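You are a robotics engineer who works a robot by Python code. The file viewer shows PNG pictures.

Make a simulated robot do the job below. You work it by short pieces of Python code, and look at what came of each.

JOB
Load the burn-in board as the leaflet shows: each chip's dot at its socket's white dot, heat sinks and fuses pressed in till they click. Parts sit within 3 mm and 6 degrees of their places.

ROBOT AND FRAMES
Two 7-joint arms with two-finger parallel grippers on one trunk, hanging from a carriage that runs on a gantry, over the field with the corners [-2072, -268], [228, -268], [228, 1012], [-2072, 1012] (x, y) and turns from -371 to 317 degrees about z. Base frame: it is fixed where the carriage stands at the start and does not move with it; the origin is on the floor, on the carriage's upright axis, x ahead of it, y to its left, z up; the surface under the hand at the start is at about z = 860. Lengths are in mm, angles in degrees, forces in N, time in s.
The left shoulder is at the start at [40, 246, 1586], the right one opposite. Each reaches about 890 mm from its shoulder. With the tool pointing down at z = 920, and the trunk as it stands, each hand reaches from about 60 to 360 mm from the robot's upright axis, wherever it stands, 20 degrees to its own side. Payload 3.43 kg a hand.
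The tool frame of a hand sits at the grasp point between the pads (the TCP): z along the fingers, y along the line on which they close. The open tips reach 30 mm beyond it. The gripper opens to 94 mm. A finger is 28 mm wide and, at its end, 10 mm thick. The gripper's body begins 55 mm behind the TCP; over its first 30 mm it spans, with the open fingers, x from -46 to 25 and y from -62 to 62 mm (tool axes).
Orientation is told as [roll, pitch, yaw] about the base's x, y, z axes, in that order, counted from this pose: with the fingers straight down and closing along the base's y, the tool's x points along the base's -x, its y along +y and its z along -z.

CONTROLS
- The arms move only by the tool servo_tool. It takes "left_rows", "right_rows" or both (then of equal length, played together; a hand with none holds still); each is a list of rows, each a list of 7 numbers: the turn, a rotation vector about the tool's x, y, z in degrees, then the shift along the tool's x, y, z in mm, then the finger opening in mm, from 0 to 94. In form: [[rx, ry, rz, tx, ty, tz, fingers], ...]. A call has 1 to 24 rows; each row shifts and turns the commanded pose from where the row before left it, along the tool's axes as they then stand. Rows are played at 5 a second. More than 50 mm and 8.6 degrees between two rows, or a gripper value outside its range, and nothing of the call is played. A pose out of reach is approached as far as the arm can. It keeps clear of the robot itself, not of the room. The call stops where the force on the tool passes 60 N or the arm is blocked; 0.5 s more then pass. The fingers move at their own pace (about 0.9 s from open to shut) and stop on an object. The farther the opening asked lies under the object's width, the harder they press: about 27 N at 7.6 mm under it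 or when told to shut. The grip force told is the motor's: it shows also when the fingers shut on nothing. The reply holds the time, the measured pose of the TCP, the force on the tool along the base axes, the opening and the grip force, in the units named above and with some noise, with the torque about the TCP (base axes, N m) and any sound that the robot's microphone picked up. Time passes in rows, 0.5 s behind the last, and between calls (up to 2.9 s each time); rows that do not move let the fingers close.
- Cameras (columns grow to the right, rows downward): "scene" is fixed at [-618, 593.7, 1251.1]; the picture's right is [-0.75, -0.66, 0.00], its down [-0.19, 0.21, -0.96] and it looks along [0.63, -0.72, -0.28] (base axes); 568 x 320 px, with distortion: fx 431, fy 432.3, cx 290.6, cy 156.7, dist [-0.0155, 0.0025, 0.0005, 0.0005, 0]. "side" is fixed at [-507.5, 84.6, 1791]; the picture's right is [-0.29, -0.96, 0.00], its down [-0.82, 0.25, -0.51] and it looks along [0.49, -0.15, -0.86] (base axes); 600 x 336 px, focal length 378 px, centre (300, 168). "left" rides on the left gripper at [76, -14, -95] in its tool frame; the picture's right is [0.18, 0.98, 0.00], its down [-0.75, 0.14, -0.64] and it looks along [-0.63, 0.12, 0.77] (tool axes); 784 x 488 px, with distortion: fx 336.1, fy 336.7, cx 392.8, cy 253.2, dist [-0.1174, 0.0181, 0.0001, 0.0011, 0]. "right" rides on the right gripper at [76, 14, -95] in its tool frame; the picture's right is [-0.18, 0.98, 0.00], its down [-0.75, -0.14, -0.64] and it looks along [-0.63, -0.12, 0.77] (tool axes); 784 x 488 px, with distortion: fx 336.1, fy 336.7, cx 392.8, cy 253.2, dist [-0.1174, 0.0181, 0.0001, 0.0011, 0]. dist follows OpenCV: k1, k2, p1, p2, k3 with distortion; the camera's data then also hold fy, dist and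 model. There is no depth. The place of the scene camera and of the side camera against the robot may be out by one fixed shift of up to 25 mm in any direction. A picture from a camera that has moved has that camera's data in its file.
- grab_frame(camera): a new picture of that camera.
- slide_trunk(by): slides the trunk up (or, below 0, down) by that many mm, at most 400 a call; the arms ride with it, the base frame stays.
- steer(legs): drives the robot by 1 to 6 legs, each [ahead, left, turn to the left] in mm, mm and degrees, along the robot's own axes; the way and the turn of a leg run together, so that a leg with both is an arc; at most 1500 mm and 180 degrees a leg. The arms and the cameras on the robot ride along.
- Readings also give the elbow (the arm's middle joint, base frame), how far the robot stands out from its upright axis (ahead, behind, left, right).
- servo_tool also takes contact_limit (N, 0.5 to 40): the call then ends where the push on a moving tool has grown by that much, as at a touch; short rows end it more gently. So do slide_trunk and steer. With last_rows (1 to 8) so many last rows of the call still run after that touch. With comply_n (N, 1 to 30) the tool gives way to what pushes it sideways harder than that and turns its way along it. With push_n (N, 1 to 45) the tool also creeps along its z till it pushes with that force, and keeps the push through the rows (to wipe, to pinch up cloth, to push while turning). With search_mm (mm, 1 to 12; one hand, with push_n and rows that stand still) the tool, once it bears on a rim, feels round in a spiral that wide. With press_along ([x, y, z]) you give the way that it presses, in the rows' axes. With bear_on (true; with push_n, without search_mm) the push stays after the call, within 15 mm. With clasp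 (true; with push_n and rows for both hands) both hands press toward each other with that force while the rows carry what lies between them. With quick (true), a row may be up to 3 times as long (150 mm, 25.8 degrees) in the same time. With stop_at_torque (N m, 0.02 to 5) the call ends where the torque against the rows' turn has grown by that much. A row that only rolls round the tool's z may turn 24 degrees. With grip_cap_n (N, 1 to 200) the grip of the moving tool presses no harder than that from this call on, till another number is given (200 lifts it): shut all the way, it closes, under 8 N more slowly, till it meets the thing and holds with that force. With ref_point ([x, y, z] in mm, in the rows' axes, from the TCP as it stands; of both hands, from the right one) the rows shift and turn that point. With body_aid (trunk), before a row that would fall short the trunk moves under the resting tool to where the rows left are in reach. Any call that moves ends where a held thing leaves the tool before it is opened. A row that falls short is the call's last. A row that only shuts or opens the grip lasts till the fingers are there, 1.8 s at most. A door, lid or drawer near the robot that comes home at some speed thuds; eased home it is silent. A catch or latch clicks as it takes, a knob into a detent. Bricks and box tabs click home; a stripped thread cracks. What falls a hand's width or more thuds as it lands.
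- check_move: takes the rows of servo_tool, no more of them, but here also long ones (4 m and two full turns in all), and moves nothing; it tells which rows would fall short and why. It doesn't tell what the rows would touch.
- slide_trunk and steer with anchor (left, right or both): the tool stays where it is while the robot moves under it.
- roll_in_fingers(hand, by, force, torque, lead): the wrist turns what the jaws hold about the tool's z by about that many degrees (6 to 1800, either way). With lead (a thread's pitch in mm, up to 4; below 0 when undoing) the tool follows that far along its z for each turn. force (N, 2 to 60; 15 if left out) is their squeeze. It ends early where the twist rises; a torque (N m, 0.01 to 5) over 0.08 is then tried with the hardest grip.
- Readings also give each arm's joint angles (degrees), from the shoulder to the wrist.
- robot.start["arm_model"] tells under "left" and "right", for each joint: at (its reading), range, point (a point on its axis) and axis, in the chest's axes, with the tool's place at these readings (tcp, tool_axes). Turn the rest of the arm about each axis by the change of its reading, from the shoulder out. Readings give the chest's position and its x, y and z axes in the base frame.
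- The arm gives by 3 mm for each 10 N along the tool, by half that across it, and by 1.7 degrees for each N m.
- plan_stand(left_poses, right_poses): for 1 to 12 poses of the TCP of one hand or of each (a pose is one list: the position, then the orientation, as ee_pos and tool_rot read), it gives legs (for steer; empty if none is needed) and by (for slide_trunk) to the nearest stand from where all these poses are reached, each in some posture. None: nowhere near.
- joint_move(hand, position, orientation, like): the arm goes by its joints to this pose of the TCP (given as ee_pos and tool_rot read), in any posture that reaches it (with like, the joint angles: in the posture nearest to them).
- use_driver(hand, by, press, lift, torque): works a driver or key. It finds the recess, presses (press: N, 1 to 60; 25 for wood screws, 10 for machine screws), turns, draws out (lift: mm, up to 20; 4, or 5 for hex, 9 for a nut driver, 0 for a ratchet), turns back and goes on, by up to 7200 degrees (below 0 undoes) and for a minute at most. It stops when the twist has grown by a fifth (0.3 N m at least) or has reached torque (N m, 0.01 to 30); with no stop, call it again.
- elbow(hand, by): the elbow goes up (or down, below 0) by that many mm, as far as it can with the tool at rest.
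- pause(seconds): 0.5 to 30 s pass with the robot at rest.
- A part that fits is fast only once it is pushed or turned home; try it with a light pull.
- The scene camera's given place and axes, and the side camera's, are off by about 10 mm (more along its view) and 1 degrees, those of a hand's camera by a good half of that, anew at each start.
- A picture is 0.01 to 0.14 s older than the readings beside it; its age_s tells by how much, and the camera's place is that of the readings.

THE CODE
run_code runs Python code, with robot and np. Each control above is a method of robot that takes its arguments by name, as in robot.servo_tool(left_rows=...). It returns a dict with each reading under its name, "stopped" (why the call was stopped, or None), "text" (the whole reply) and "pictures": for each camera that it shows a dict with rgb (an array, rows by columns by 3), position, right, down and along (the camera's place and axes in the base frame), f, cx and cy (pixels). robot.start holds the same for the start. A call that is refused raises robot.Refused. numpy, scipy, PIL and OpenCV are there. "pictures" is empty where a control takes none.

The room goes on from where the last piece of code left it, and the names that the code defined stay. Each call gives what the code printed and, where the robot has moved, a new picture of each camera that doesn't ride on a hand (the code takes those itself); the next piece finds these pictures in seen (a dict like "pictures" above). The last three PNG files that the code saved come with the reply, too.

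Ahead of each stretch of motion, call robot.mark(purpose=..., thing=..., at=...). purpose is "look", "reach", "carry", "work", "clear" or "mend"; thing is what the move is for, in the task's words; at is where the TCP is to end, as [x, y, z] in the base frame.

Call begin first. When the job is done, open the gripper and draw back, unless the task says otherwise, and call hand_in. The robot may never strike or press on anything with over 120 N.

Request:
begin()

```text
The code runs in /workdir/runs/start0.
time: 0.0
left_ee_pos: [386.4, -64.4, 1164.5]
left_tool_rot: [-0.1, 0.0, 0.0]
left_ft_force: [-0.5, 0.6, -0.1]
left_moment: [0.02, 0.0, 0.02]
left_width: 94.0
left_finger_force: 0.1
left_joint angles: [12.7, -7.7, -45.2, 94.6, 11.1, -109.3, 35.1]
left_elbow: [134.0, 177.7, 1267.0]
right_ee_pos: [246.6, -304.5, 1113.6]
right_tool_rot: [0.0, 0.1, -0.1]
right_ft_force: [0.2, 0.5, -0.2]
right_moment: [-0.03, 0.01, -0.02]
right_width: 93.8
right_finger_force: 0.0
right_joint angles: [-30.7, -2.6, 8.3, 129.8, 12.8, -99.2, -21.1]
right_elbow: [-108.0, -234.5, 1277.7]
trunk travel left (down, up): [-739.0, 42.0]
robot x, y, heading: [1.9, 3.5, -0.2]
stands out: [440.0, 174.0, 311.0, 367.0]
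chest position: [-0.8, -0.3, 1586.6]
chest axes: [[1.0, 0.0, 0.0], [0.0, 1.0, 0.0], [0.0, 0.0, 1.0]]
at 0 s; pictures: scene, side
```

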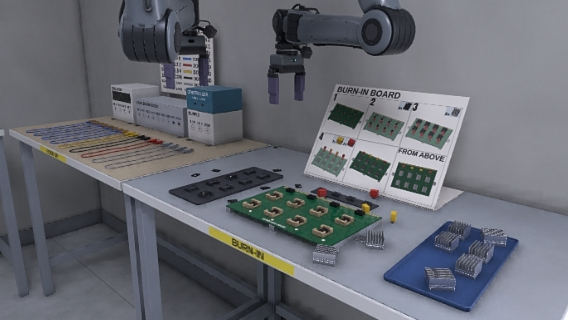

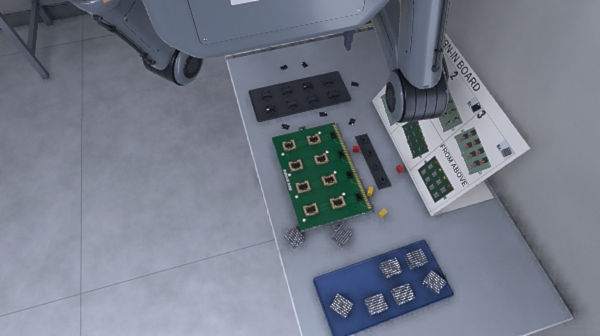

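```python
import cv2, json
from PIL import Image
print(robot.start.keys())
for k,v in robot.start.items():
    if k not in('pictures',): print(k, v if k!='text' else '')
P={}
for c in ['scene','side','left','right']:
    r=robot.grab_frame(camera=c)
    p=r['pictures'][c]; P[c]=p
    print(c,{k:v for k,v in p.items() if k!='rgb'})
def save(name,img,scale=1,crop=None):
    if crop: img=img[crop[1]:crop[3],crop[0]:crop[2]]
    if scale!=1: img=cv2.resize(img,None,fx=scale,fy=scale,interpolation=cv2.INTER_CUBIC)
    Image.fromarray(np.ascontiguousarray(img)).save(name)
save('a.png',P['scene']['rgb'],5,(290,70,490,230))
save('l.png',P['left']['rgb'],1.5)
save('r.png',P['right']['rgb'],1.5)
```

```text
dict_keys(['stopped', 'text', 'time', 'left_ee_pos', 'left_tool_rot', 'left_ft_force', 'left_moment', 'left_width', 'left_finger_force', 'left_joint angles', 'left_elbow', 'right_ee_pos', 'right_tool_rot', 'right_ft_force', 'right_moment', 'right_width', 'right_finger_force', 'right_joint angles', 'right_elbow', 'trunk travel left (down, up)', 'robot x, y, heading', 'stands out', 'chest position', 'chest axes', 'pictures', 'arm_model'])
stopped None
text 
time 0.0
left_ee_pos [386.4, -64.4, 1164.5]
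left_tool_rot [-0.1, 0.0, 0.0]
left_ft_force [-0.5, 0.6, -0.1]
left_moment [0.02, 0.0, 0.02]
left_width 94.0
left_finger_force 0.1
left_joint angles [12.7, -7.7, -45.2, 94.6, 11.1, -109.3, 35.1]
left_elbow [134.0, 177.7, 1267.0]
right_ee_pos [246.6, -304.5, 1113.6]
right_tool_rot [0.0, 0.1, -0.1]
right_ft_force [0.2, 0.5, -0.2]
right_moment [-0.03, 0.01, -0.02]
right_width 93.8
right_finger_force 0.0
right_joint angles [-30.7, -2.6, 8.3, 129.8, 12.8, -99.2, -21.1]
right_elbow [-108.0, -234.5, 1277.7]
trunk travel left (down, up) [-739.0, 42.0]
robot x, y, heading [1.9, 3.5, -0.2]
stands out [440.0, 174.0, 311.0, 367.0]
chest position [-0.8, -0.3, 1586.6]
chest axes [[1.0, 0.0, 0.0], [0.0, 1.0, 0.0], [0.0, 0.0, 1.0]]
arm_model {'left': {'at': [12.69, -7.7, -45.16, 94.62, 11.1, -109.32, 35.07], 'range': [[-66.0, 170.0], [-23.0, 147.0], [-147.0, 147.0], [2.0, 144.0], [-84.0, 84.0], [-115.0, 115.0], [-172.0, 172.0]], 'point': [[40.0, 173.2, 0.0], [40.0, 246.2, 0.0], [62.1, 232.6, -98.2], [134.6, 178.8, -319.8], [326.3, -22.3, -257.4], [386.7, -64.7, -231.5], [386.7, -64.7, -286.5]], 'axis': [[0.0, -1.0, 0.0], [0.9756, 0.0, 0.2197], [-0.2178, 0.1339, 0.9668], [-0.7125, -0.6987, -0.0637], [-0.2708, 0.1902, 0.9437], [-0.5746, -0.8184, 0.0], [0.0, 0.0, 1.0]], 'slides': [False, False, False, False, False, False, False], 'tcp': [386.7, -64.7, -421.5], 'tool_axes': [[-1.0, 0.0, 0.0], [0.0, 1.0, 0.0], [0.0, 0.0, -1.0]]}, 'right': {'at': [-30.74, -2.57, 8.29, 129.77, 12.81, -99.23, -21.09], 'range': [[-66.0, 170.0], [-23.0, 147.0], [-147.0, 147.0], [2.0, 144.0], [-84.0, 84.0], [-115.0, 115.0], [-172.0, 172.0]], 'point': [[40.0, -173.2, 0.0], [40.0, -246.2, 0.0], [-11.9, -241.6, -87.3], [-106.5, -235.5, -306.9], [174.9, -276.8, -293.5], [246.9, -304.5, -281.0], [246.9, -304.5, -336.0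]], 'axis': [[0.0, -1.0, 0.0], [-0.8595, 0.0, 0.5111], [-0.5106, 0.0448, -0.8586], [-0.1466, -0.9886, 0.0356], [0.1496, -0.0577, -0.9871], [-0.3598, -0.933, 0.0], [-0.0001, 0.0, -1.0]], 'slides': [False, False, False, False, False, False, False], 'tcp': [246.9, -304.5, -471.0], 'tool_axes': [[-1.0, 0.0, 0.0001], [0.0, 1.0, 0.0], [-0.0001, 0.0, -1.0]]}}
scene {'position': array([-618. ,  593.7, 1251.1]), 'right': array([-0.7506, -0.6608,  0.    ]), 'down': array([-0.1851,  0.2103, -0.96  ]), 'along': array([ 0.6343, -0.7205, -0.2801]), 'f': 431.0, 'cx': 290.6, 'cy': 156.7, 'fy': 432.3, 'dist': array([-0.0155,  0.0025,  0.0005,  0.0005,  0.    ]), 'model': 'radial', 'age_s': 0.068}
side {'position': array([-507.5,   84.6, 1791. ]), 'right': array([-0.2857, -0.9583,  0.    ]), 'down': array([-0.8242,  0.2457, -0.5102]), 'along': array([ 0.4889, -0.1457, -0.8601]), 'f': 377.7, 'cx': 300.0, 'cy': 168.0, 'age_s': 0.066}
left {'position': array([ 310.9,  -80. , 1260.2]), 'right': array([-1.837e-01,  9.830e-01, -6.000e-04]), 'down': array([0.7538, 0.1413, 0.6417]), 'along': array([ 0.6308,  0.1174, -0.767 ]), 'f': 336.1, 'cx': 392.8, 'cy': 253.2, 'fy': 336.7, 'dist': array([-1.174e-01,  1.810e-02,  1.000e-04,  1.100e-03,  0.000e+00]), 'model': 'radial', 'age_s': 0.085}
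right {'position': array([ 171.5, -289.4, 1210. ]), 'right': array([0.1832, 0.9831, 0.    ]), 'down': array([ 0.7535, -0.1405,  0.6422]), 'along': array([ 0.6314, -0.1177, -0.7666]), 'f': 336.1, 'cx': 392.8, 'cy': 253.2, 'fy': 336.7, 'dist': array([-1.174e-01,  1.810e-02,  1.000e-04,  1.100e-03,  0.000e+00]), 'model': 'radial', 'age_s': 0.071}
at 0 s; pictures: a.png, l.png, r.png
```

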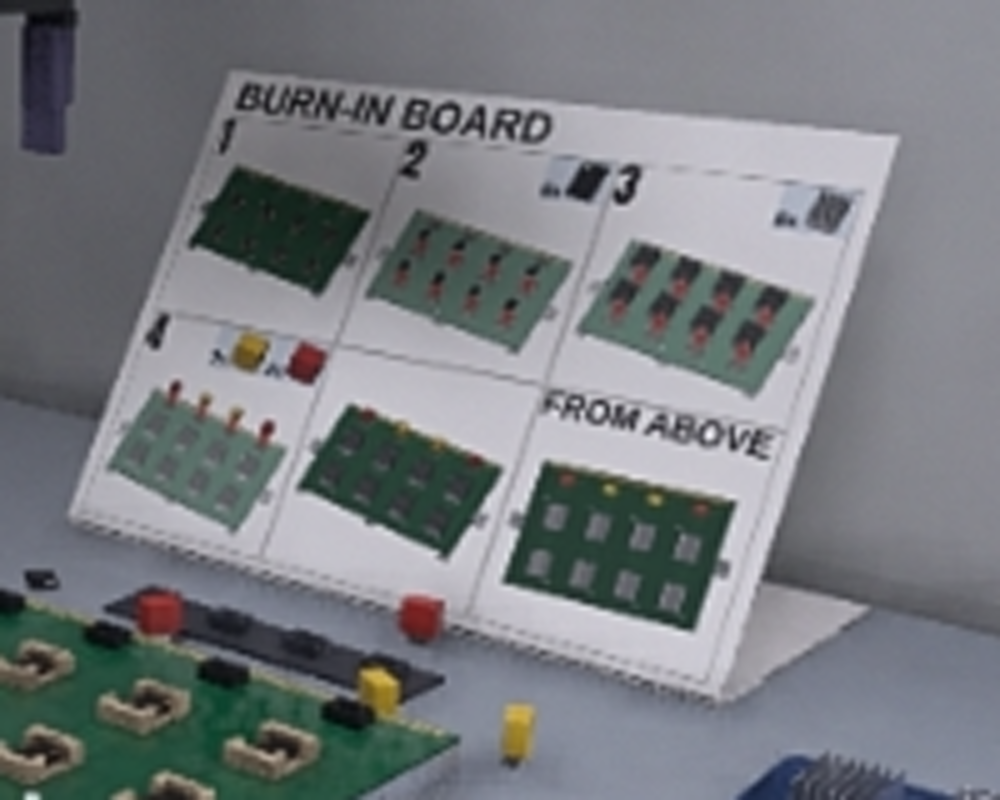

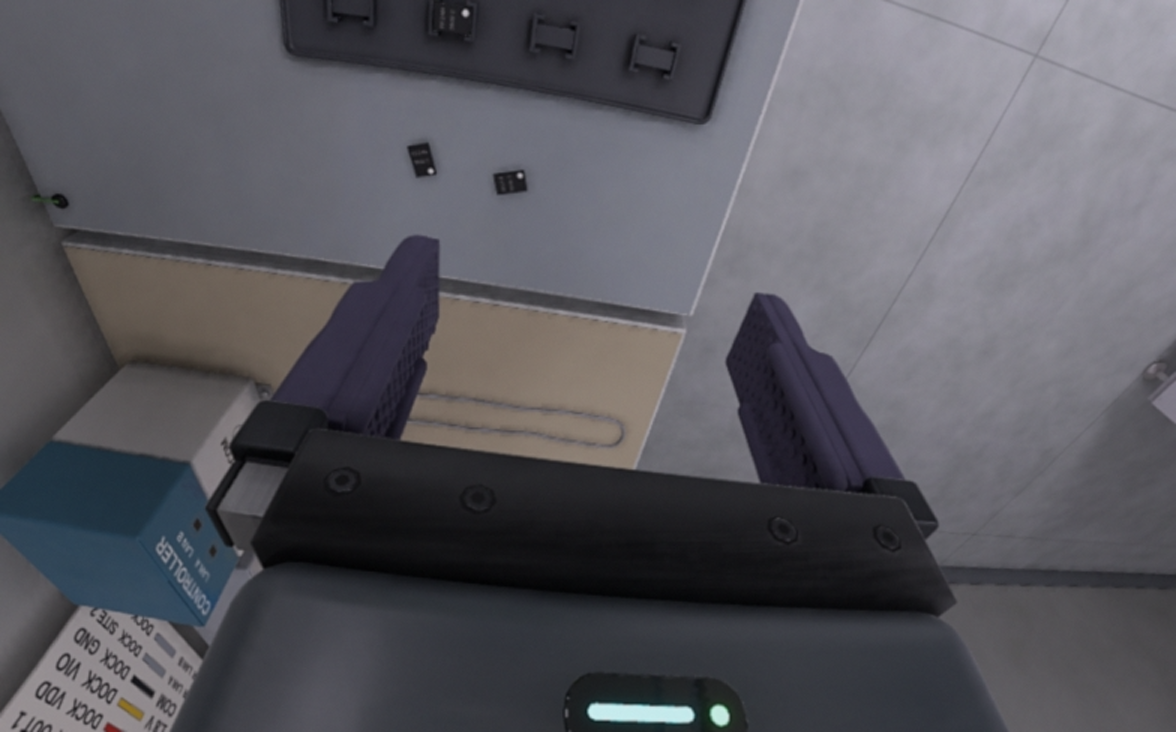

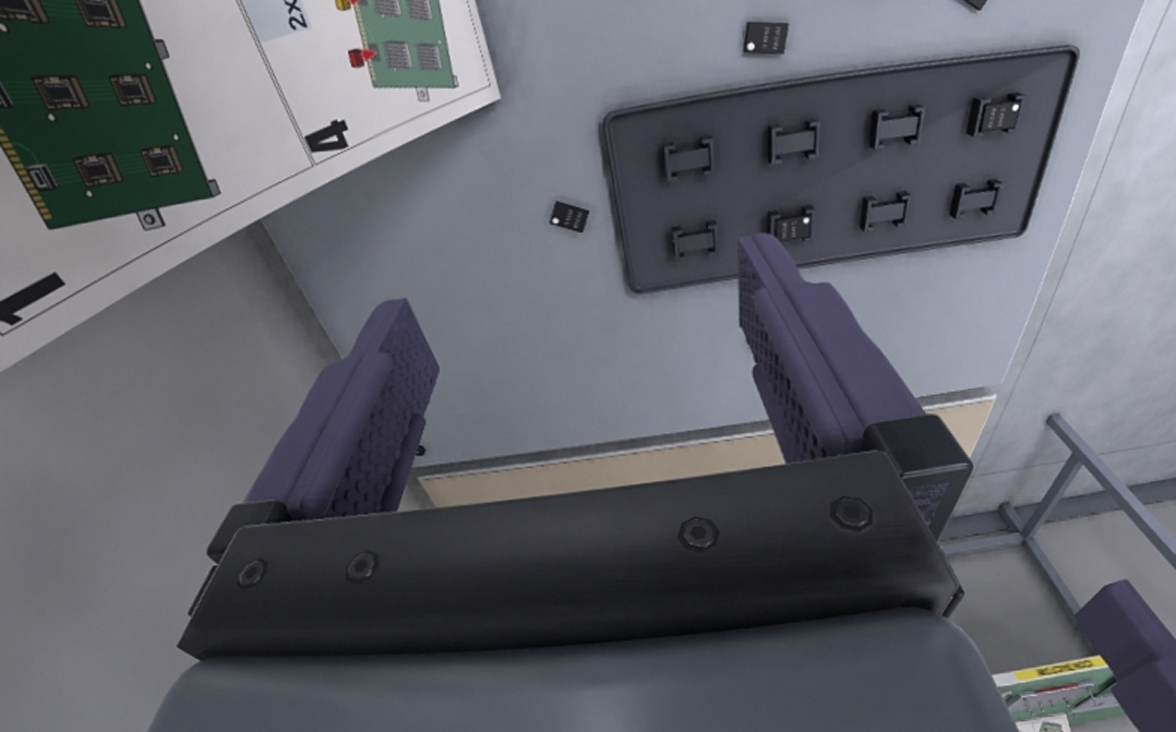

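```python
def Kd(p):
    K=np.array([[p['f'],0,p['cx']],[0,p.get('fy',p['f']),p['cy']],[0,0,1.]])
    d=np.array(p.get('dist',np.zeros(5)),float)
    return K,d
def Rc(p):
    R=np.array([p['right'],p['down'],p['along']],float)
    u,s,vt=np.linalg.svd(R); return u@vt
def proj(p,X):
    X=np.asarray(X,float); sh=X.shape[:-1]
    Y=(X.reshape(-1,3)-p['position'])@Rc(p).T
    K,d=Kd(p)
    x=Y[:,0]/Y[:,2]; y=Y[:,1]/Y[:,2]; r2=x*x+y*y
    k=1+d[0]*r2+d[1]*r2*r2+d[4]*r2**3
    xd=x*k+2*d[2]*x*y+d[3]*(r2+2*x*x); yd=y*k+d[2]*(r2+2*y*y)+2*d[3]*x*y
    uv=np.stack([K[0,0]*xd+K[0,2],K[1,1]*yd+K[1,2]],-1)
    uv[(Y[:,2]<=1)|(r2>4)]=-1e4
    return uv.reshape(*sh,2)
def ray(p,uv):
    K,d=Kd(p); uv=np.asarray(uv,float); sh=uv.shape[:-1]
    n=cv2.undistortPointsIter(uv.reshape(-1,1,2),K,d,None,None,(3,50,1e-9)).reshape(-1,2)
    v=np.c_[n,np.ones(len(n))]@Rc(p)
    v/=np.linalg.norm(v,axis=1,keepdims=True)
    return v.reshape(*sh,3)
def hit(p,uv,z):
    v=ray(p,uv); t=(z-p['position'][2])/v[...,2]
    return p['position']+v*t[...,None]
def ortho(p,x0,x1,y0,y1,z,s=2,grid=50,gain=1.0):
    # picture: right = -x ... view from the table's front (+y): up = -y
    W=int((x1-x0)*s);H=int((y1-y0)*s)
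    xs=x1-(np.arange(W)+.5)/s; ys=y0+(np.arange(H)+.5)/s
    X,Y=np.meshgrid(xs,ys)
    uv=proj(p,np.stack([X,Y,np.full_like(X,z)],-1)).astype(np.float32)
    im=cv2.remap(p['rgb'],uv[...,0],uv[...,1],cv2.INTER_CUBIC)
    if gain!=1: im=np.clip(255*(im/255.)**(1/gain),0,255).astype(np.uint8)
    im=np.ascontiguousarray(im)
    if grid:
        for x in np.arange(np.ceil(x0/grid)*grid,x1,grid):
            c=int((x1-x)*s); cv2.line(im,(c,0),(c,10),(255,255,0),1); cv2.putText(im,'%d'%x,(c+2,20),0,0.4,(255,255,0),1)
            for y in np.arange(np.ceil(y0/grid)*grid,y1,grid):
                r=int((y-y0)*s); cv2.drawMarker(im,(c,r),(255,255,0),0,5,1)
        for y in np.arange(np.ceil(y0/grid)*grid,y1,grid):
            r=int((y-y0)*s); cv2.line(im,(0,r),(10,r),(255,255,0),1); cv2.putText(im,'%d'%y,(12,r+4),0,0.4,(255,255,0),1)
    return im
save('a.png',ortho(P['side'],-450,450,-600,100,862,1.5))
save('b.png',ortho(P['scene'],-450,450,-600,100,862,1.5))
save('c.png',P['side']['rgb'],4,(230,40,540,336))
```

```text
at 0 s; pictures: a.png, b.png, c.png
```

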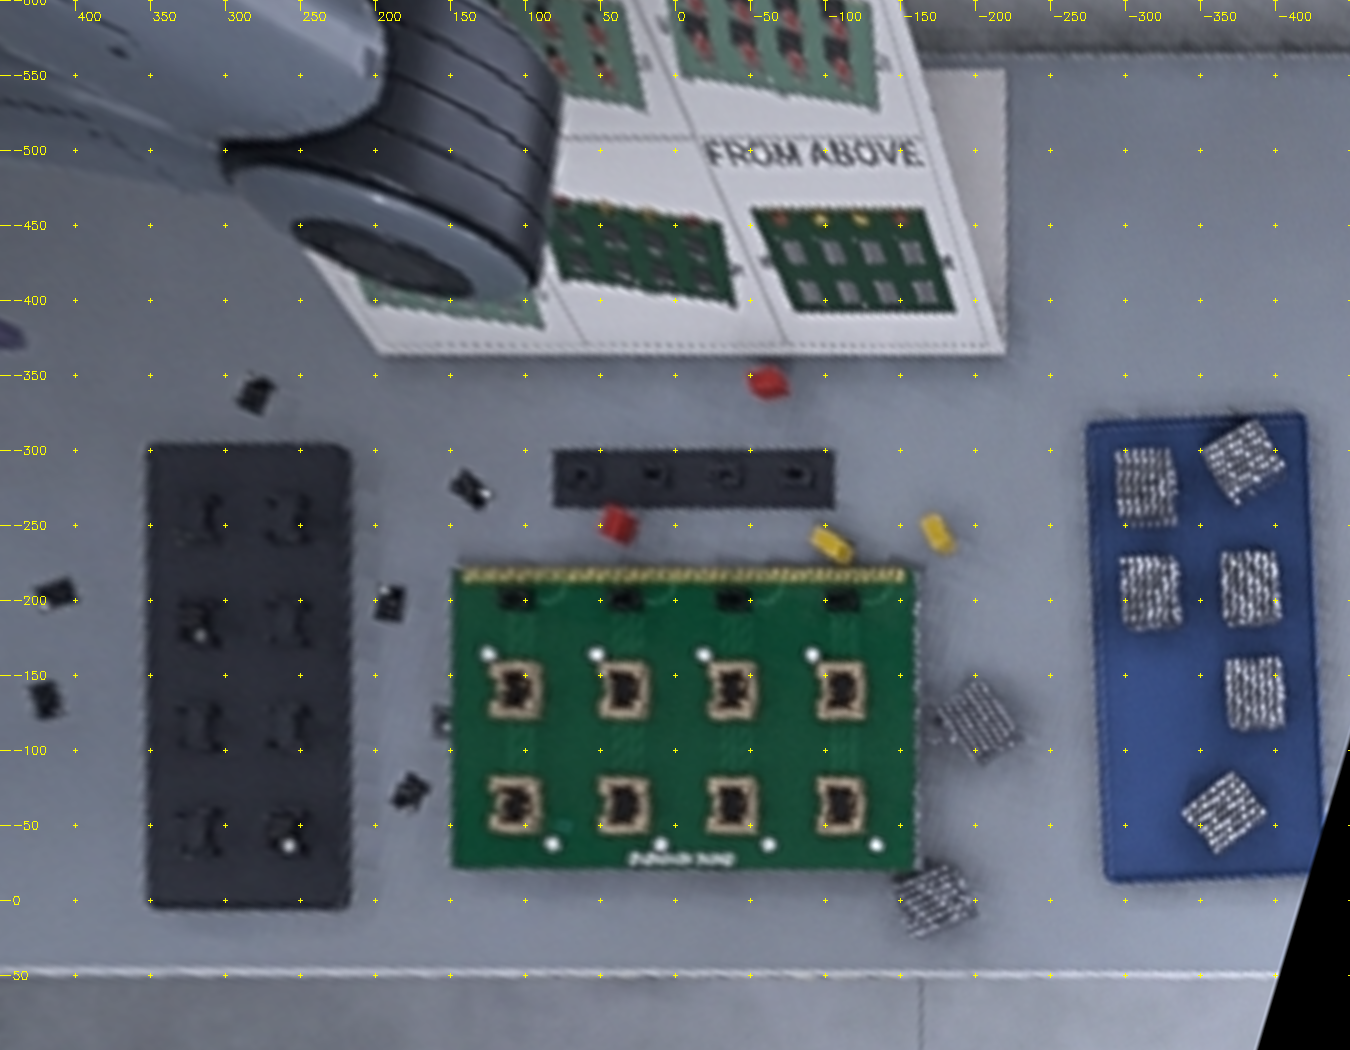

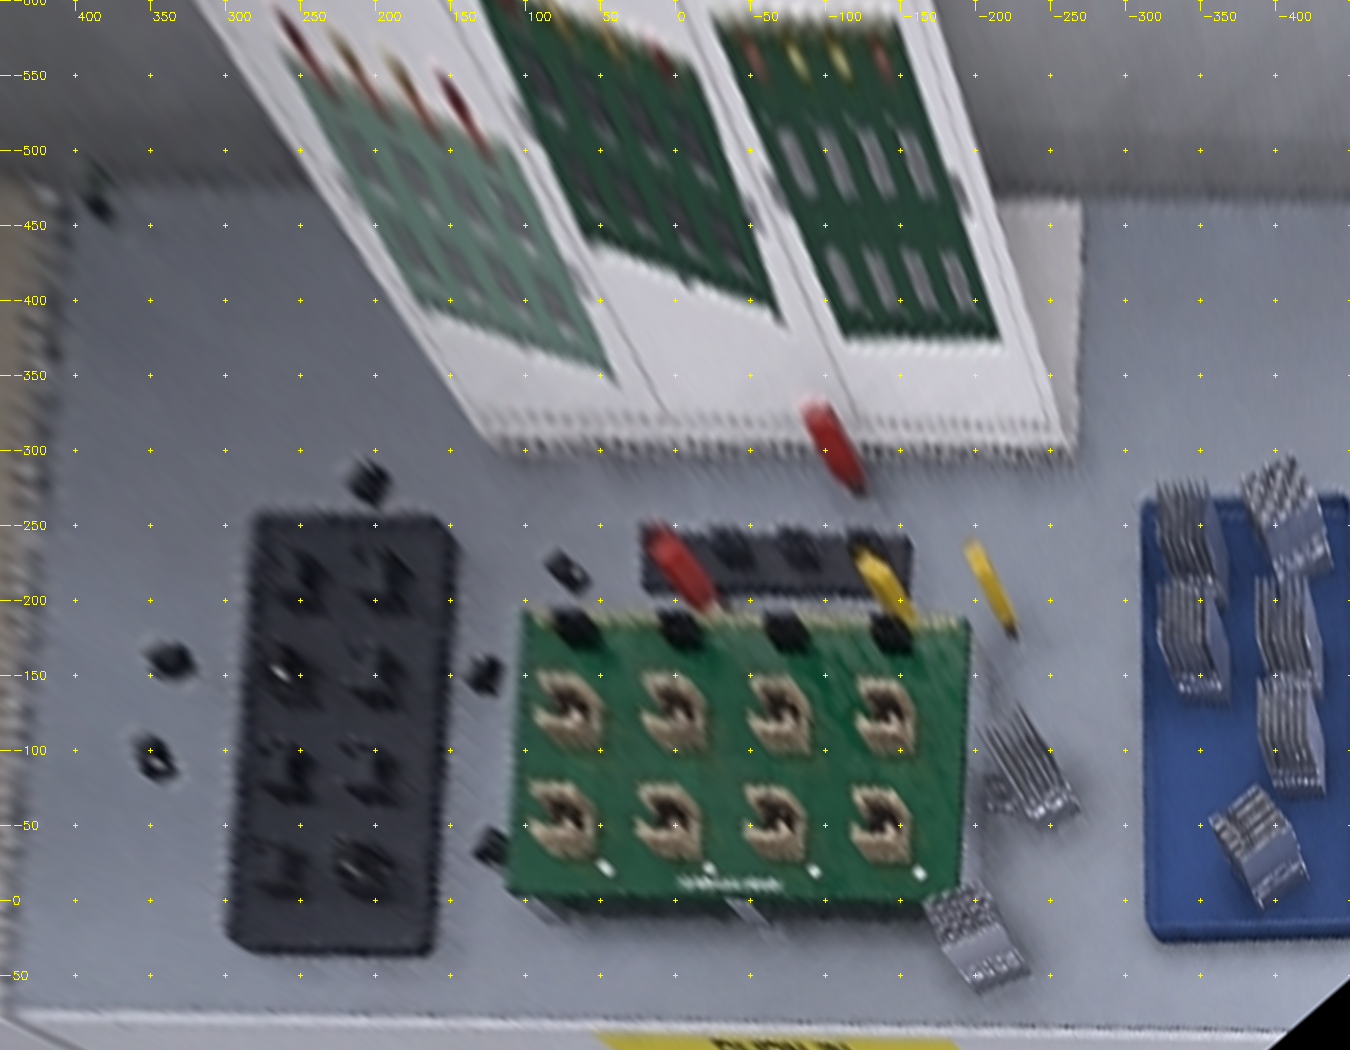

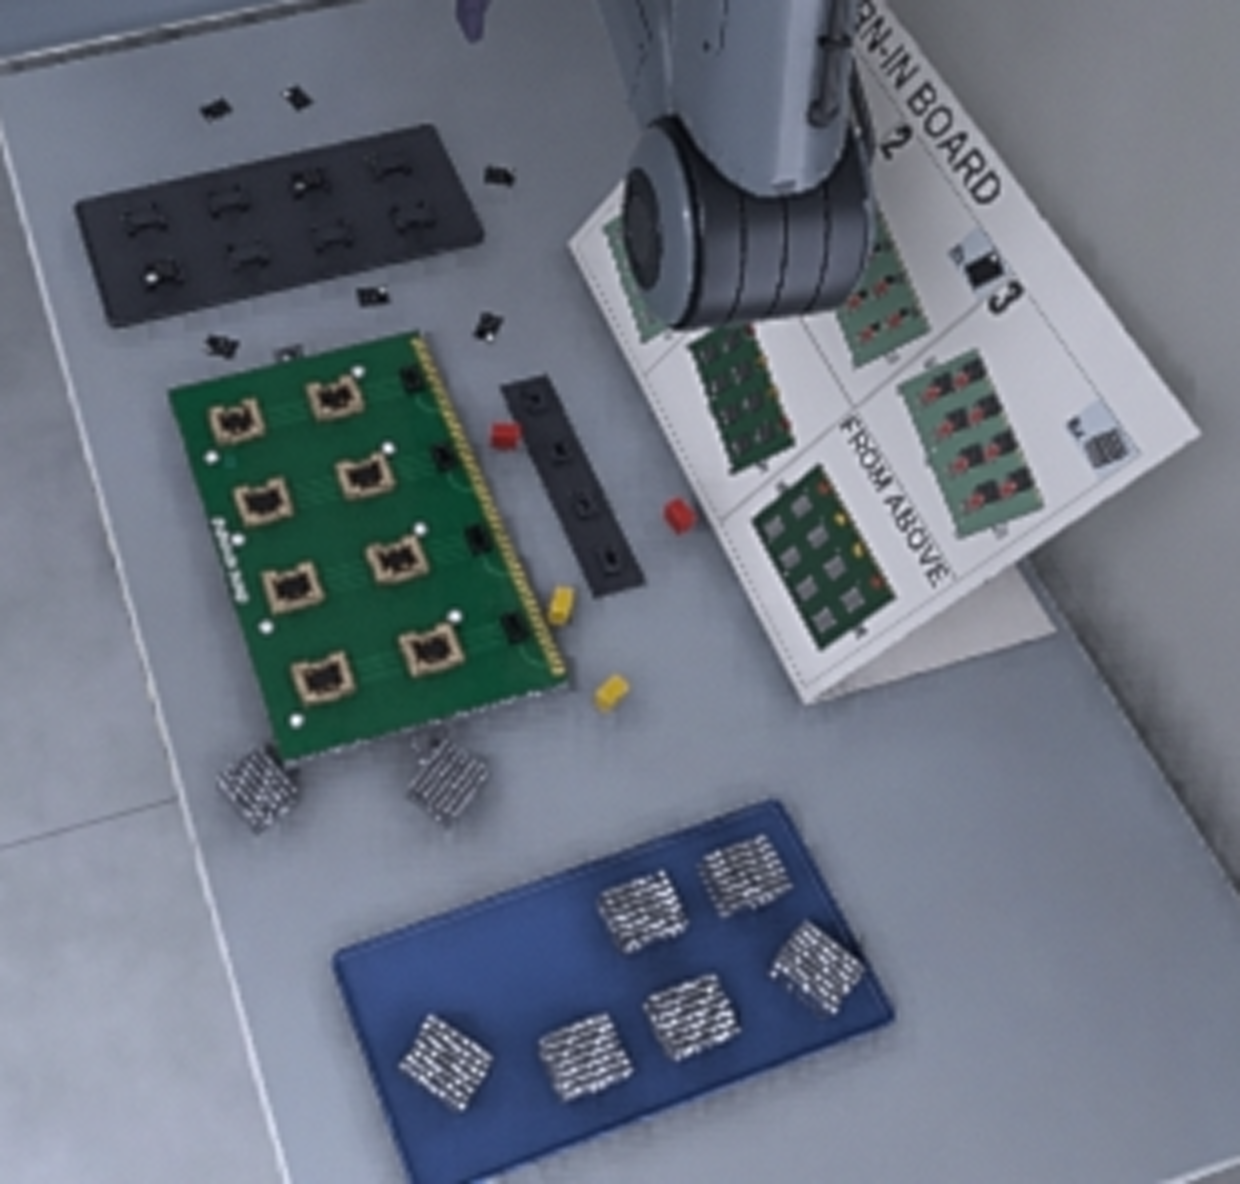

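```python
save('a.png',ortho(P['right'],150,550,-450,100,862,2,gain=1.5))
save('b.png',ortho(P['left'],150,550,-450,100,862,2,gain=1.5))
save('c.png',np.ascontiguousarray(P['right']['rgb'][::-1,::-1]),3.5,(430,250,784,488))
```

```text
at 0 s; pictures: a.png, b.png, c.png
```

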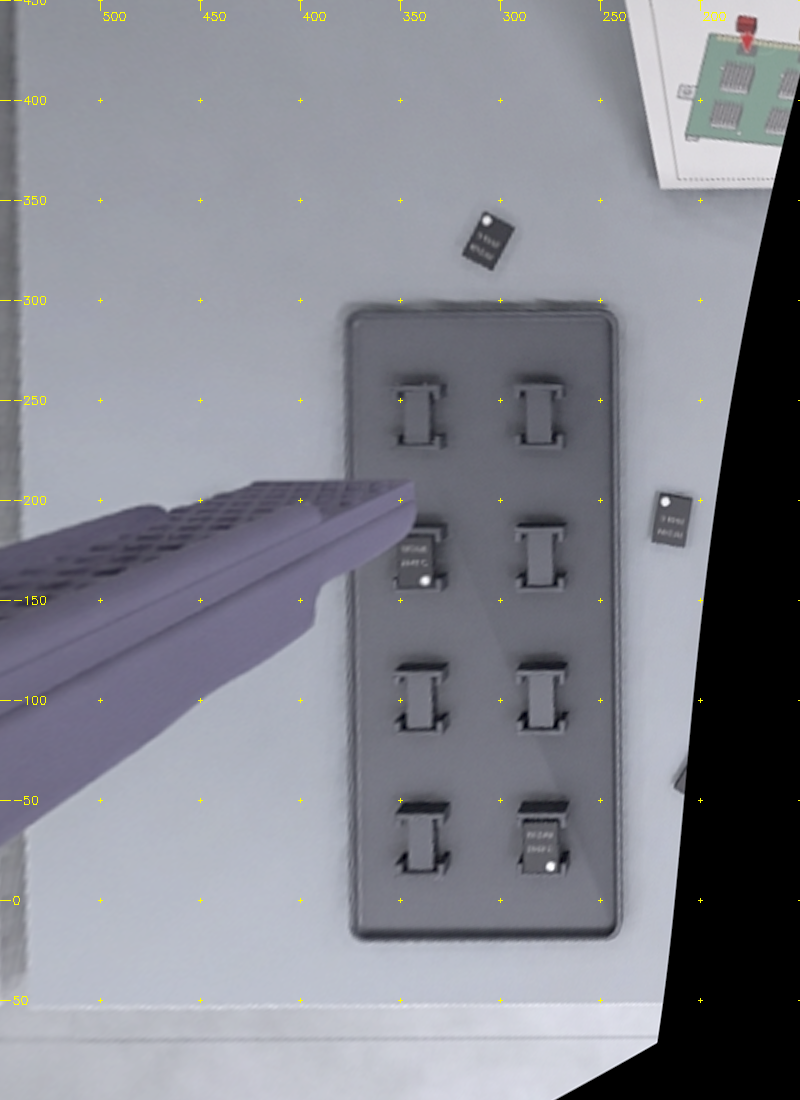

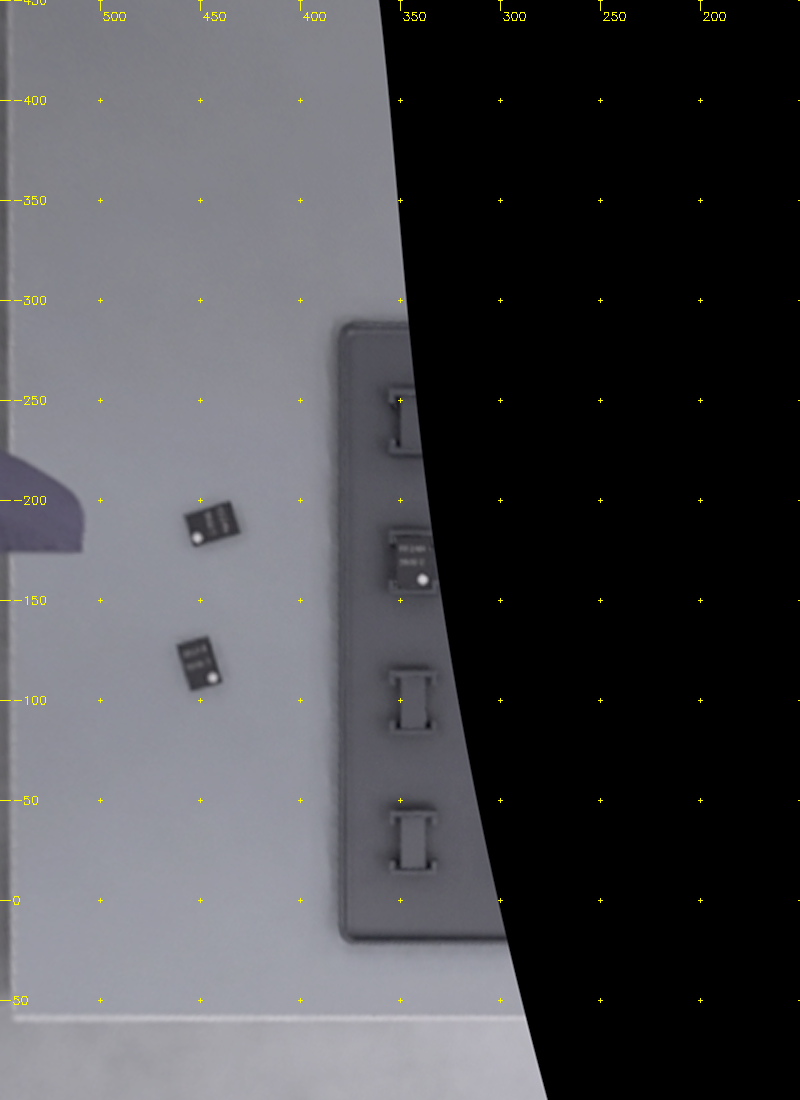

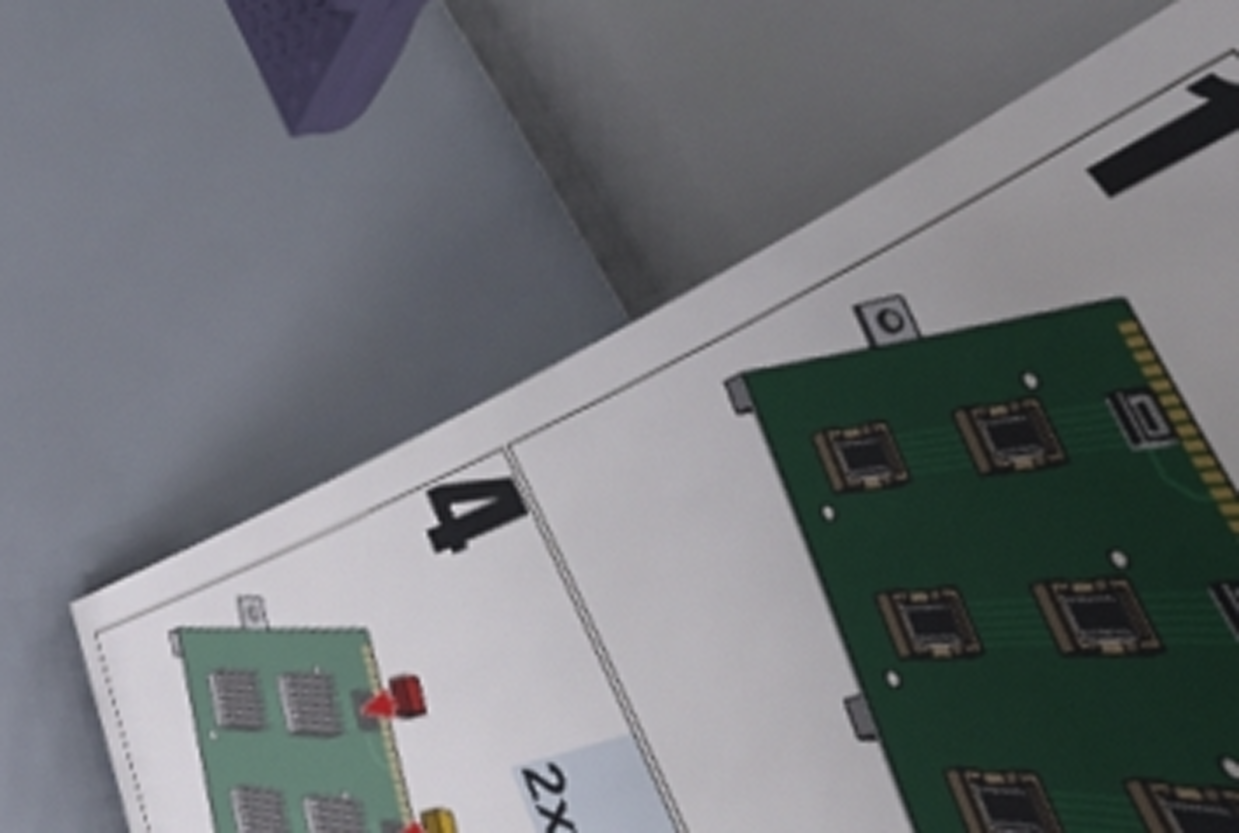

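```python
import time
from scipy.spatial.transform import Rotation as Rot
from scipy.optimize import least_squares
R0=np.diag([-1.,1,-1])
def Rof(rpy): return Rot.from_euler('xyz',rpy,degrees=True).as_matrix()@R0
def rpyof(R): return Rot.from_matrix(R@R0.T).as_euler('xyz',degrees=True)
AM=robot.start['arm_model']
def fk(hand,q):
    m=AM[hand]; R=np.eye(3); t=np.zeros(3); pts=[]
    for i in range(7):
        a=np.array(m['axis'][i]); a=a/np.linalg.norm(a); p=np.array(m['point'][i])
        pts.append(R@p+t)
        Ri=Rot.from_rotvec(a*np.radians(q[i]-m['at'][i])).as_matrix()
        t=t+R@(p-Ri@p); R=R@Ri
    return R@np.array(m['tcp'])+t, R@np.array(m['tool_axes']).T, np.array(pts)
def ik(hand,pos,rpy,stand,cz,q0=None):
    Rz=Rot.from_euler('z',stand[2],degrees=True).as_matrix()
    pc=Rz.T@(np.array(pos)-np.array([stand[0],stand[1],cz])); Rt=Rz.T@Rof(rpy)
    m=AM[hand]; rg=np.array(m['range']); q0=np.array(m['at'] if q0 is None else q0,float)
    def f(q):
        p,R,_=fk(hand,q)
        return np.r_[p-pc,3*np.degrees(Rot.from_matrix(R@Rt.T).as_rotvec()),0.01*(q-q0)*[1,1,1,1,2,1,.1]]
    s=least_squares(f,q0,bounds=(rg[:,0],rg[:,1]))
    p,R,pts=fk(hand,s.x)
    return s.x,np.linalg.norm(s.fun[:6]),pts@Rz.T+[stand[0],stand[1],cz]
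Lp=[([444,-188,890],15),([444,-188,890],-165),([450,-118,890],-75),([306,-330,890],-120),([279,-27,900],-90),([160,-265,890],-30),([-86,-128,910],-90),([-86,-52,910],-90),([-86,-128,990],-90),([130,-52,990],-90)]
Rp=[([-350,-280,890],-60),([-340,-45,890],-130),([-150,10,890],-50),([130,-128,915],-90),([130,-52,990],-90),([130,-190,915],-90),([-35,-330,895],-60),([65,-238,895],-110)]
for st,cz in [((30,190,-90),1466),((30,220,-90),1436)]:
    print(st,cz)
    for h,L in(('left',Lp),('right',Rp)):
        for p,y in L:
            q,e,pts=ik(h,p,[0,0,y],st,cz); print(h,p,y,np.round(q),round(e,1),np.round(pts[3]))
```

```text
(30, 190, -90) 1466
left [444, -188, 890] 15 [ -2.  -1.  24.  90.  14. -88.  67.] 0.0 [ 281.  131. 1126.]
left [444, -188, 890] -165 [  -2.   -1.   24.   90.   14.  -88. -113.] 0.0 [ 281.  131. 1126.]
left [450, -118, 890] -75 [-10.  -6.  30.  99.  15. -87. -30.] 0.0 [ 254.  181. 1128.]
left [306, -330, 890] -120 [ 17.  -0.   3.  67.  11. -84. -44.] 0.0 [ 276.   23. 1150.]
left [279, -27, 900] -90 [-36.  -1.  -2. 118.  14. -81. -13.] 0.0 [ 268.  324. 1174.]
left [160, -265, 890] -30 [  7.  -3. -17.  79.  12. -86.  65.] 0.0 [ 250.   81. 1134.]
left [-86, -128, 910] -90 [  7.  -9. -54.  77.  10. -89.  44.] 0.0 [ 196.   94. 1140.]
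left [-86, -52, 910] -90 [  2.  -3. -63.  86.  10. -90.  53.] 0.0 [ 228.  125. 1130.]
left [-86, -128, 990] -90 [   8.   -8.  -55.   90.   10. -101.   45.] 0.0 [ 203.   86. 1140.]
left [130, -52, 990] -90 [ -17.   18.  -39.  125.   12. -101.   30.] 0.0 [ 361.  224. 1145.]
right [-350, -280, 890] -60 [ 11.   2.  16.  75.  11. -86. -57.] 0.0 [-237.   58. 1139.]
right [-340, -45, 890] -130 [-23. -14.  27. 110.  13. -84.  -4.] 0.0 [-147.  252. 1149.]
right [-150, 10, 890] -50 [-37.  14. -21. 118.  13. -78. -27.] 0.0 [-286.  328. 1184.]
right [130, -128, 915] -90 [  5.  -7. -53.  81.  10. -90.  43.] 0.0 [-149.  100. 1136.]
right [130, -52, 990] -90 [   2.   -1.  -61.  101.    5. -103.   57.] 0.0 [-182.  124. 1128.]
right [130, -190, 915] -90 [ 11. -12. -46.  71.  11. -88.  36.] 0.0 [-122.   65. 1150.]
right [-35, -330, 895] -60 [ 21.  -9. -19.  59.  11. -82. -20.] 0.0 [-150.    3. 1166.]
right [65, -238, 895] -110 [ 12. -10. -36.  69.  11. -85.  46.] 0.0 [-137.   55. 1149.]
(30, 220, -90) 1436
left [444, -188, 890] 15 [  2.   1.  21.  90.  15. -92.  69.] 0.0 [ 295.  140. 1099.]
left [444, -188, 890] -165 [   2.    1.   21.   90.   14.  -92. -111.] 0.0 [ 295.  140. 1099.]
left [450, -118, 890] -75 [ -7.  -3.  26. 100.  16. -92. -27.] 0.0 [ 273.  195. 1096.]
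left [306, -330, 890] -120 [ 22.   0.   2.  65.  11. -87. -43.] 0.0 [ 278.   27. 1132.]
left [279, -27, 900] -90 [-32.   2.  -4. 120.  14. -88. -11.] 0.0 [ 284.  331. 1131.]
left [160, -265, 890] -30 [ 11.  -3. -16.  78.  12. -90.  65.] 0.0 [ 247.   84. 1111.]
left [-86, -128, 910] -90 [  9. -11. -51.  78.  11. -93.  41.] 0.0 [ 188.  107. 1116.]
left [-86, -52, 910] -90 [  4.  -5. -60.  88.  10. -95.  50.] 0.0 [ 219.  142. 1103.]
left [-86, -128, 990] -90 [  11.  -10.  -52.   90.   11. -105.   43.] 0.0 [ 191.   96. 1118.]
left [130, -52, 990] -90 [ -13.   15.  -37.  126.   12. -107.   27.] 0.0 [ 343.  230. 1106.]
right [-350, -280, 890] -60 [ 15.   4.  14.  74.  12. -89. -56.] 0.0 [-245.   64. 1118.]
right [-340, -45, 890] -130 [-21.  -9.  23. 113.  14. -90.   1.] 0.0 [-173.  273. 1112.]
right [-150, 10, 890] -50 [-34.  13. -20. 121.  11. -85. -27.] 0.0 [-282.  340. 1143.]
right [130, -128, 915] -90 [  8.  -9. -50.  82.   9. -94.  41.] 0.0 [-140.  112. 1111.]
right [130, -52, 990] -90 [   4.   -4.  -58.  102.    5. -107.   54.] 0.0 [-167.  140. 1102.]
right [130, -190, 915] -90 [ 15. -14. -43.  71.  10. -91.  35.] 0.0 [-114.   76. 1129.]
right [-35, -330, 895] -60 [ 26. -10. -18.  57.  11. -84. -20.] 0.0 [-146.    7. 1151.]
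right [65, -238, 895] -110 [ 16. -12. -34.  68.  11. -88.  45.] 0.0 [-131.   63. 1128.]
at 0 s; pictures: none, as the robot has not moved
```

```python
LOG=[]
def show(r,h=None):
    for hh in (['left','right'] if h is None else [h]):
        print(hh,'pos',r[hh+'_ee_pos'],'rot',r[hh+'_tool_rot'],'F',r[hh+'_ft_force'],'M',r[hh+'_moment'],'w',r[hh+'_width'],'g',r[hh+'_finger_force'])
    print('t',r['time'],'stopped',r['stopped'])
    for ln in r['text'].split('\n'):
        if not any(ln.startswith(k) for k in ('left_','right_','time','trunk travel','robot x','stands out','chest')): print('  >',ln)
SH={}
def snap(cam,name,n=4):
    ims=[];ps=[];rs=[];cp=[];cr=[]
    for i in range(n):
        r=robot.grab_frame(camera=cam); p=r['pictures'][cam]; ims.append(p['rgb'].astype(np.float32))
        if cam in('left','right'):
            ps.append(r[cam+'_ee_pos']); rs.append(Rof(r[cam+'_tool_rot'])); cp.append(p['position']); cr.append(Rc(p))
    p=dict(p); p['rgb']=np.clip(np.mean(ims,0)+.5,0,255).astype(np.uint8); p['cam']=cam
    if ps:
        p['tp']=np.mean(ps,0); p['tR']=Rot.from_matrix(np.array(rs)).mean().as_matrix(); p['w']=r[cam+'_width']; p['ps']=np.array(ps); p['cp']=np.array(cp); p['cr']=np.array(cr)
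    SH[name]=p; return p
for c in ['scene','side','left','right']: snap(c,c+'0',6)
print(SH['left0']['ps'],SH['left0']['cp'])
robot.mark(purpose='reach',thing='the chips and the burn-in board (stand facing the table)',at=[-34,-186,1164])
r=robot.steer(legs=[[28,197,0],[0,0,-90]])
print(r['text'])
for c in ['left','right']: snap(c,c+'1')
save('l.png',SH['left1']['rgb'][::-1,::-1],1.7); save('r.png',SH['right1']['rgb'][::-1,::-1],1.7)
```

```text
Traceback (most recent call last):
  File "code5", line 20, in <module>
    for c in ['scene','side','left','right']: snap(c,c+'0',6)
                                              ~~~~^^^^^^^^^^^
  File "code5", line 15, in snap
    ps.append(r[cam+'_ee_pos']); rs.append(Rof(r[cam+'_tool_rot'])); cp.append(p['position']); cr.append(Rc(p))
              ~^^^^^^^^^^^^^^^
KeyError: 'left_ee_pos'
at 0 s; pictures: none, as the robot has not moved
```

```python
for i in range(3):
    r=robot.grab_frame(camera='left'); print(r.keys(), r['text'], {k:v for k,v in r['pictures']['left'].items() if k in('position','right','down','along','age_s')})
r=robot.check_move(left_rows=[[0,0,0,0,0,0,94]]); print(r)
```

```text
dict_keys(['stopped', 'text', 'taken', 'pictures']) taken {'position': array([ 310.9,  -80. , 1260.2]), 'right': array([-1.837e-01,  9.830e-01, -6.000e-04]), 'down': array([0.7538, 0.1413, 0.6417]), 'along': array([ 0.6308,  0.1174, -0.767 ]), 'age_s': 0.085}
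dict_keys(['stopped', 'text', 'taken', 'pictures']) taken {'position': array([ 310.9,  -80. , 1260.2]), 'right': array([-1.837e-01,  9.830e-01, -6.000e-04]), 'down': array([0.7538, 0.1413, 0.6417]), 'along': array([ 0.6308,  0.1174, -0.767 ]), 'age_s': 0.085}
dict_keys(['stopped', 'text', 'taken', 'pictures']) taken {'position': array([ 310.9,  -80. , 1260.2]), 'right': array([-1.837e-01,  9.830e-01, -6.000e-04]), 'down': array([0.7538, 0.1413, 0.6417]), 'along': array([ 0.6308,  0.1174, -0.767 ]), 'age_s': 0.085}
{'stopped': None, 'text': 'every row is in reach', 'every row is in reach': '', 'pictures': {}}
at 0 s; pictures: scene, side
```

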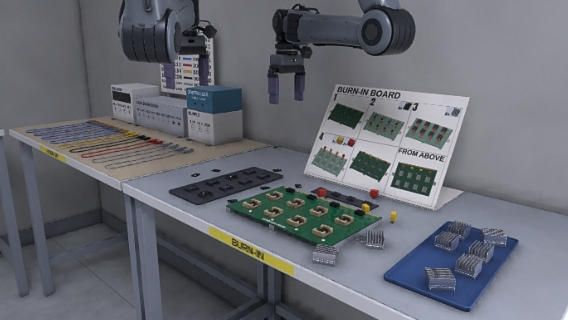

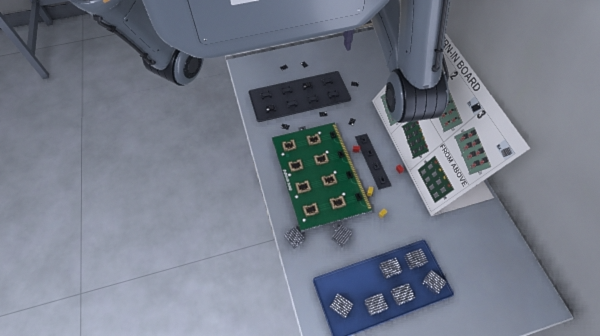

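```python
LAST={'r':robot.start}
def snap(cam,name,n=3):
    ims=[]
    for i in range(n):
        r=robot.grab_frame(camera=cam); p=r['pictures'][cam]; ims.append(p['rgb'].astype(np.float32))
    p=dict(p); p['rgb']=np.clip(np.mean(ims,0)+.5,0,255).astype(np.uint8); p['cam']=cam; p['noise']=float(np.std(ims[0]-ims[-1]))
    if cam in('left','right'):
        r=LAST['r']; p['tp']=np.array(r[cam+'_ee_pos']); p['tR']=Rof(r[cam+'_tool_rot']); p['w']=r[cam+'_width']
    SH[name]=p; return p
for c in ['scene','side','left','right']: print(snap(c,c+'0',4)['noise'])
robot.mark(purpose='reach',thing='the chips and the burn-in board (stand facing the table)',at=[-34,-186,1164])
r=robot.steer(legs=[[28,197,0],[0,0,-90]]); LAST['r']=r
print(r['text'])
for c in ['left','right']:
    p=snap(c,c+'1'); print(p['tR'].T@(p['position']-p['tp']), Rc(p)@p['tR'])
save('l.png',SH['left1']['rgb'][::-1,::-1],1.7); save('r.png',SH['right1']['rgb'][::-1,::-1],1.7)
```

```text
1.100525975227356
1.0822720527648926
1.9420979022979736
3.449368953704834
time: 6.4
left_ee_pos: [-34.9, -188.8, 1163.8]
left_tool_rot: [0.0, 0.0, -90.0]
left_ft_force: [-0.3, -0.2, 0.3]
left_moment: [-0.02, -0.01, -0.01]
left_width: 94.0
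left_finger_force: 0.1
left_joint angles: [16.2, -5.6, -51.3, 93.6, 27.2, -110.3, 25.2]
left_elbow: [220.4, 44.7, 1268.3]
right_ee_pos: [-277.2, -49.8, 1114.7]
right_tool_rot: [0.0, 0.0, -90.0]
right_ft_force: [-0.4, 0.7, 0.0]
right_moment: [0.03, 0.0, 0.0]
right_width: 93.8
right_finger_force: 0.1
right_joint angles: [-30.7, -2.6, 8.3, 129.8, 12.8, -99.2, -21.1]
right_elbow: [-207.7, 304.4, 1280.1]
trunk travel left (down, up): [-739.0, 42.0]
robot x, y, heading: [28.3, 193.5, -90.2]
stands out: [438.0, 174.0, 310.0, 366.0]
chest position: [27.7, 198.9, 1585.6]
chest axes: [[0.0007, -1.0, 0.0], [1.0, 0.0007, 0.0001], [-0.0001, 0.0, 1.0]]
[ 76.  -16.4 -94.8] [[ 0.18547944  0.98264743 -0.00118241]
 [-0.75373102  0.14149813 -0.64176929]
 [-0.63046564  0.11992622  0.76689685]]
[ 77.2  15.2 -94.9] [[-1.84202530e-01  9.82888045e-01 -7.19960645e-04]
 [-7.53504072e-01 -1.41684059e-01 -6.41994736e-01]
 [-6.31110958e-01 -1.17714561e-01  7.66708707e-01]]
at 6 s; pictures: scene, side, l.png, r.png
```

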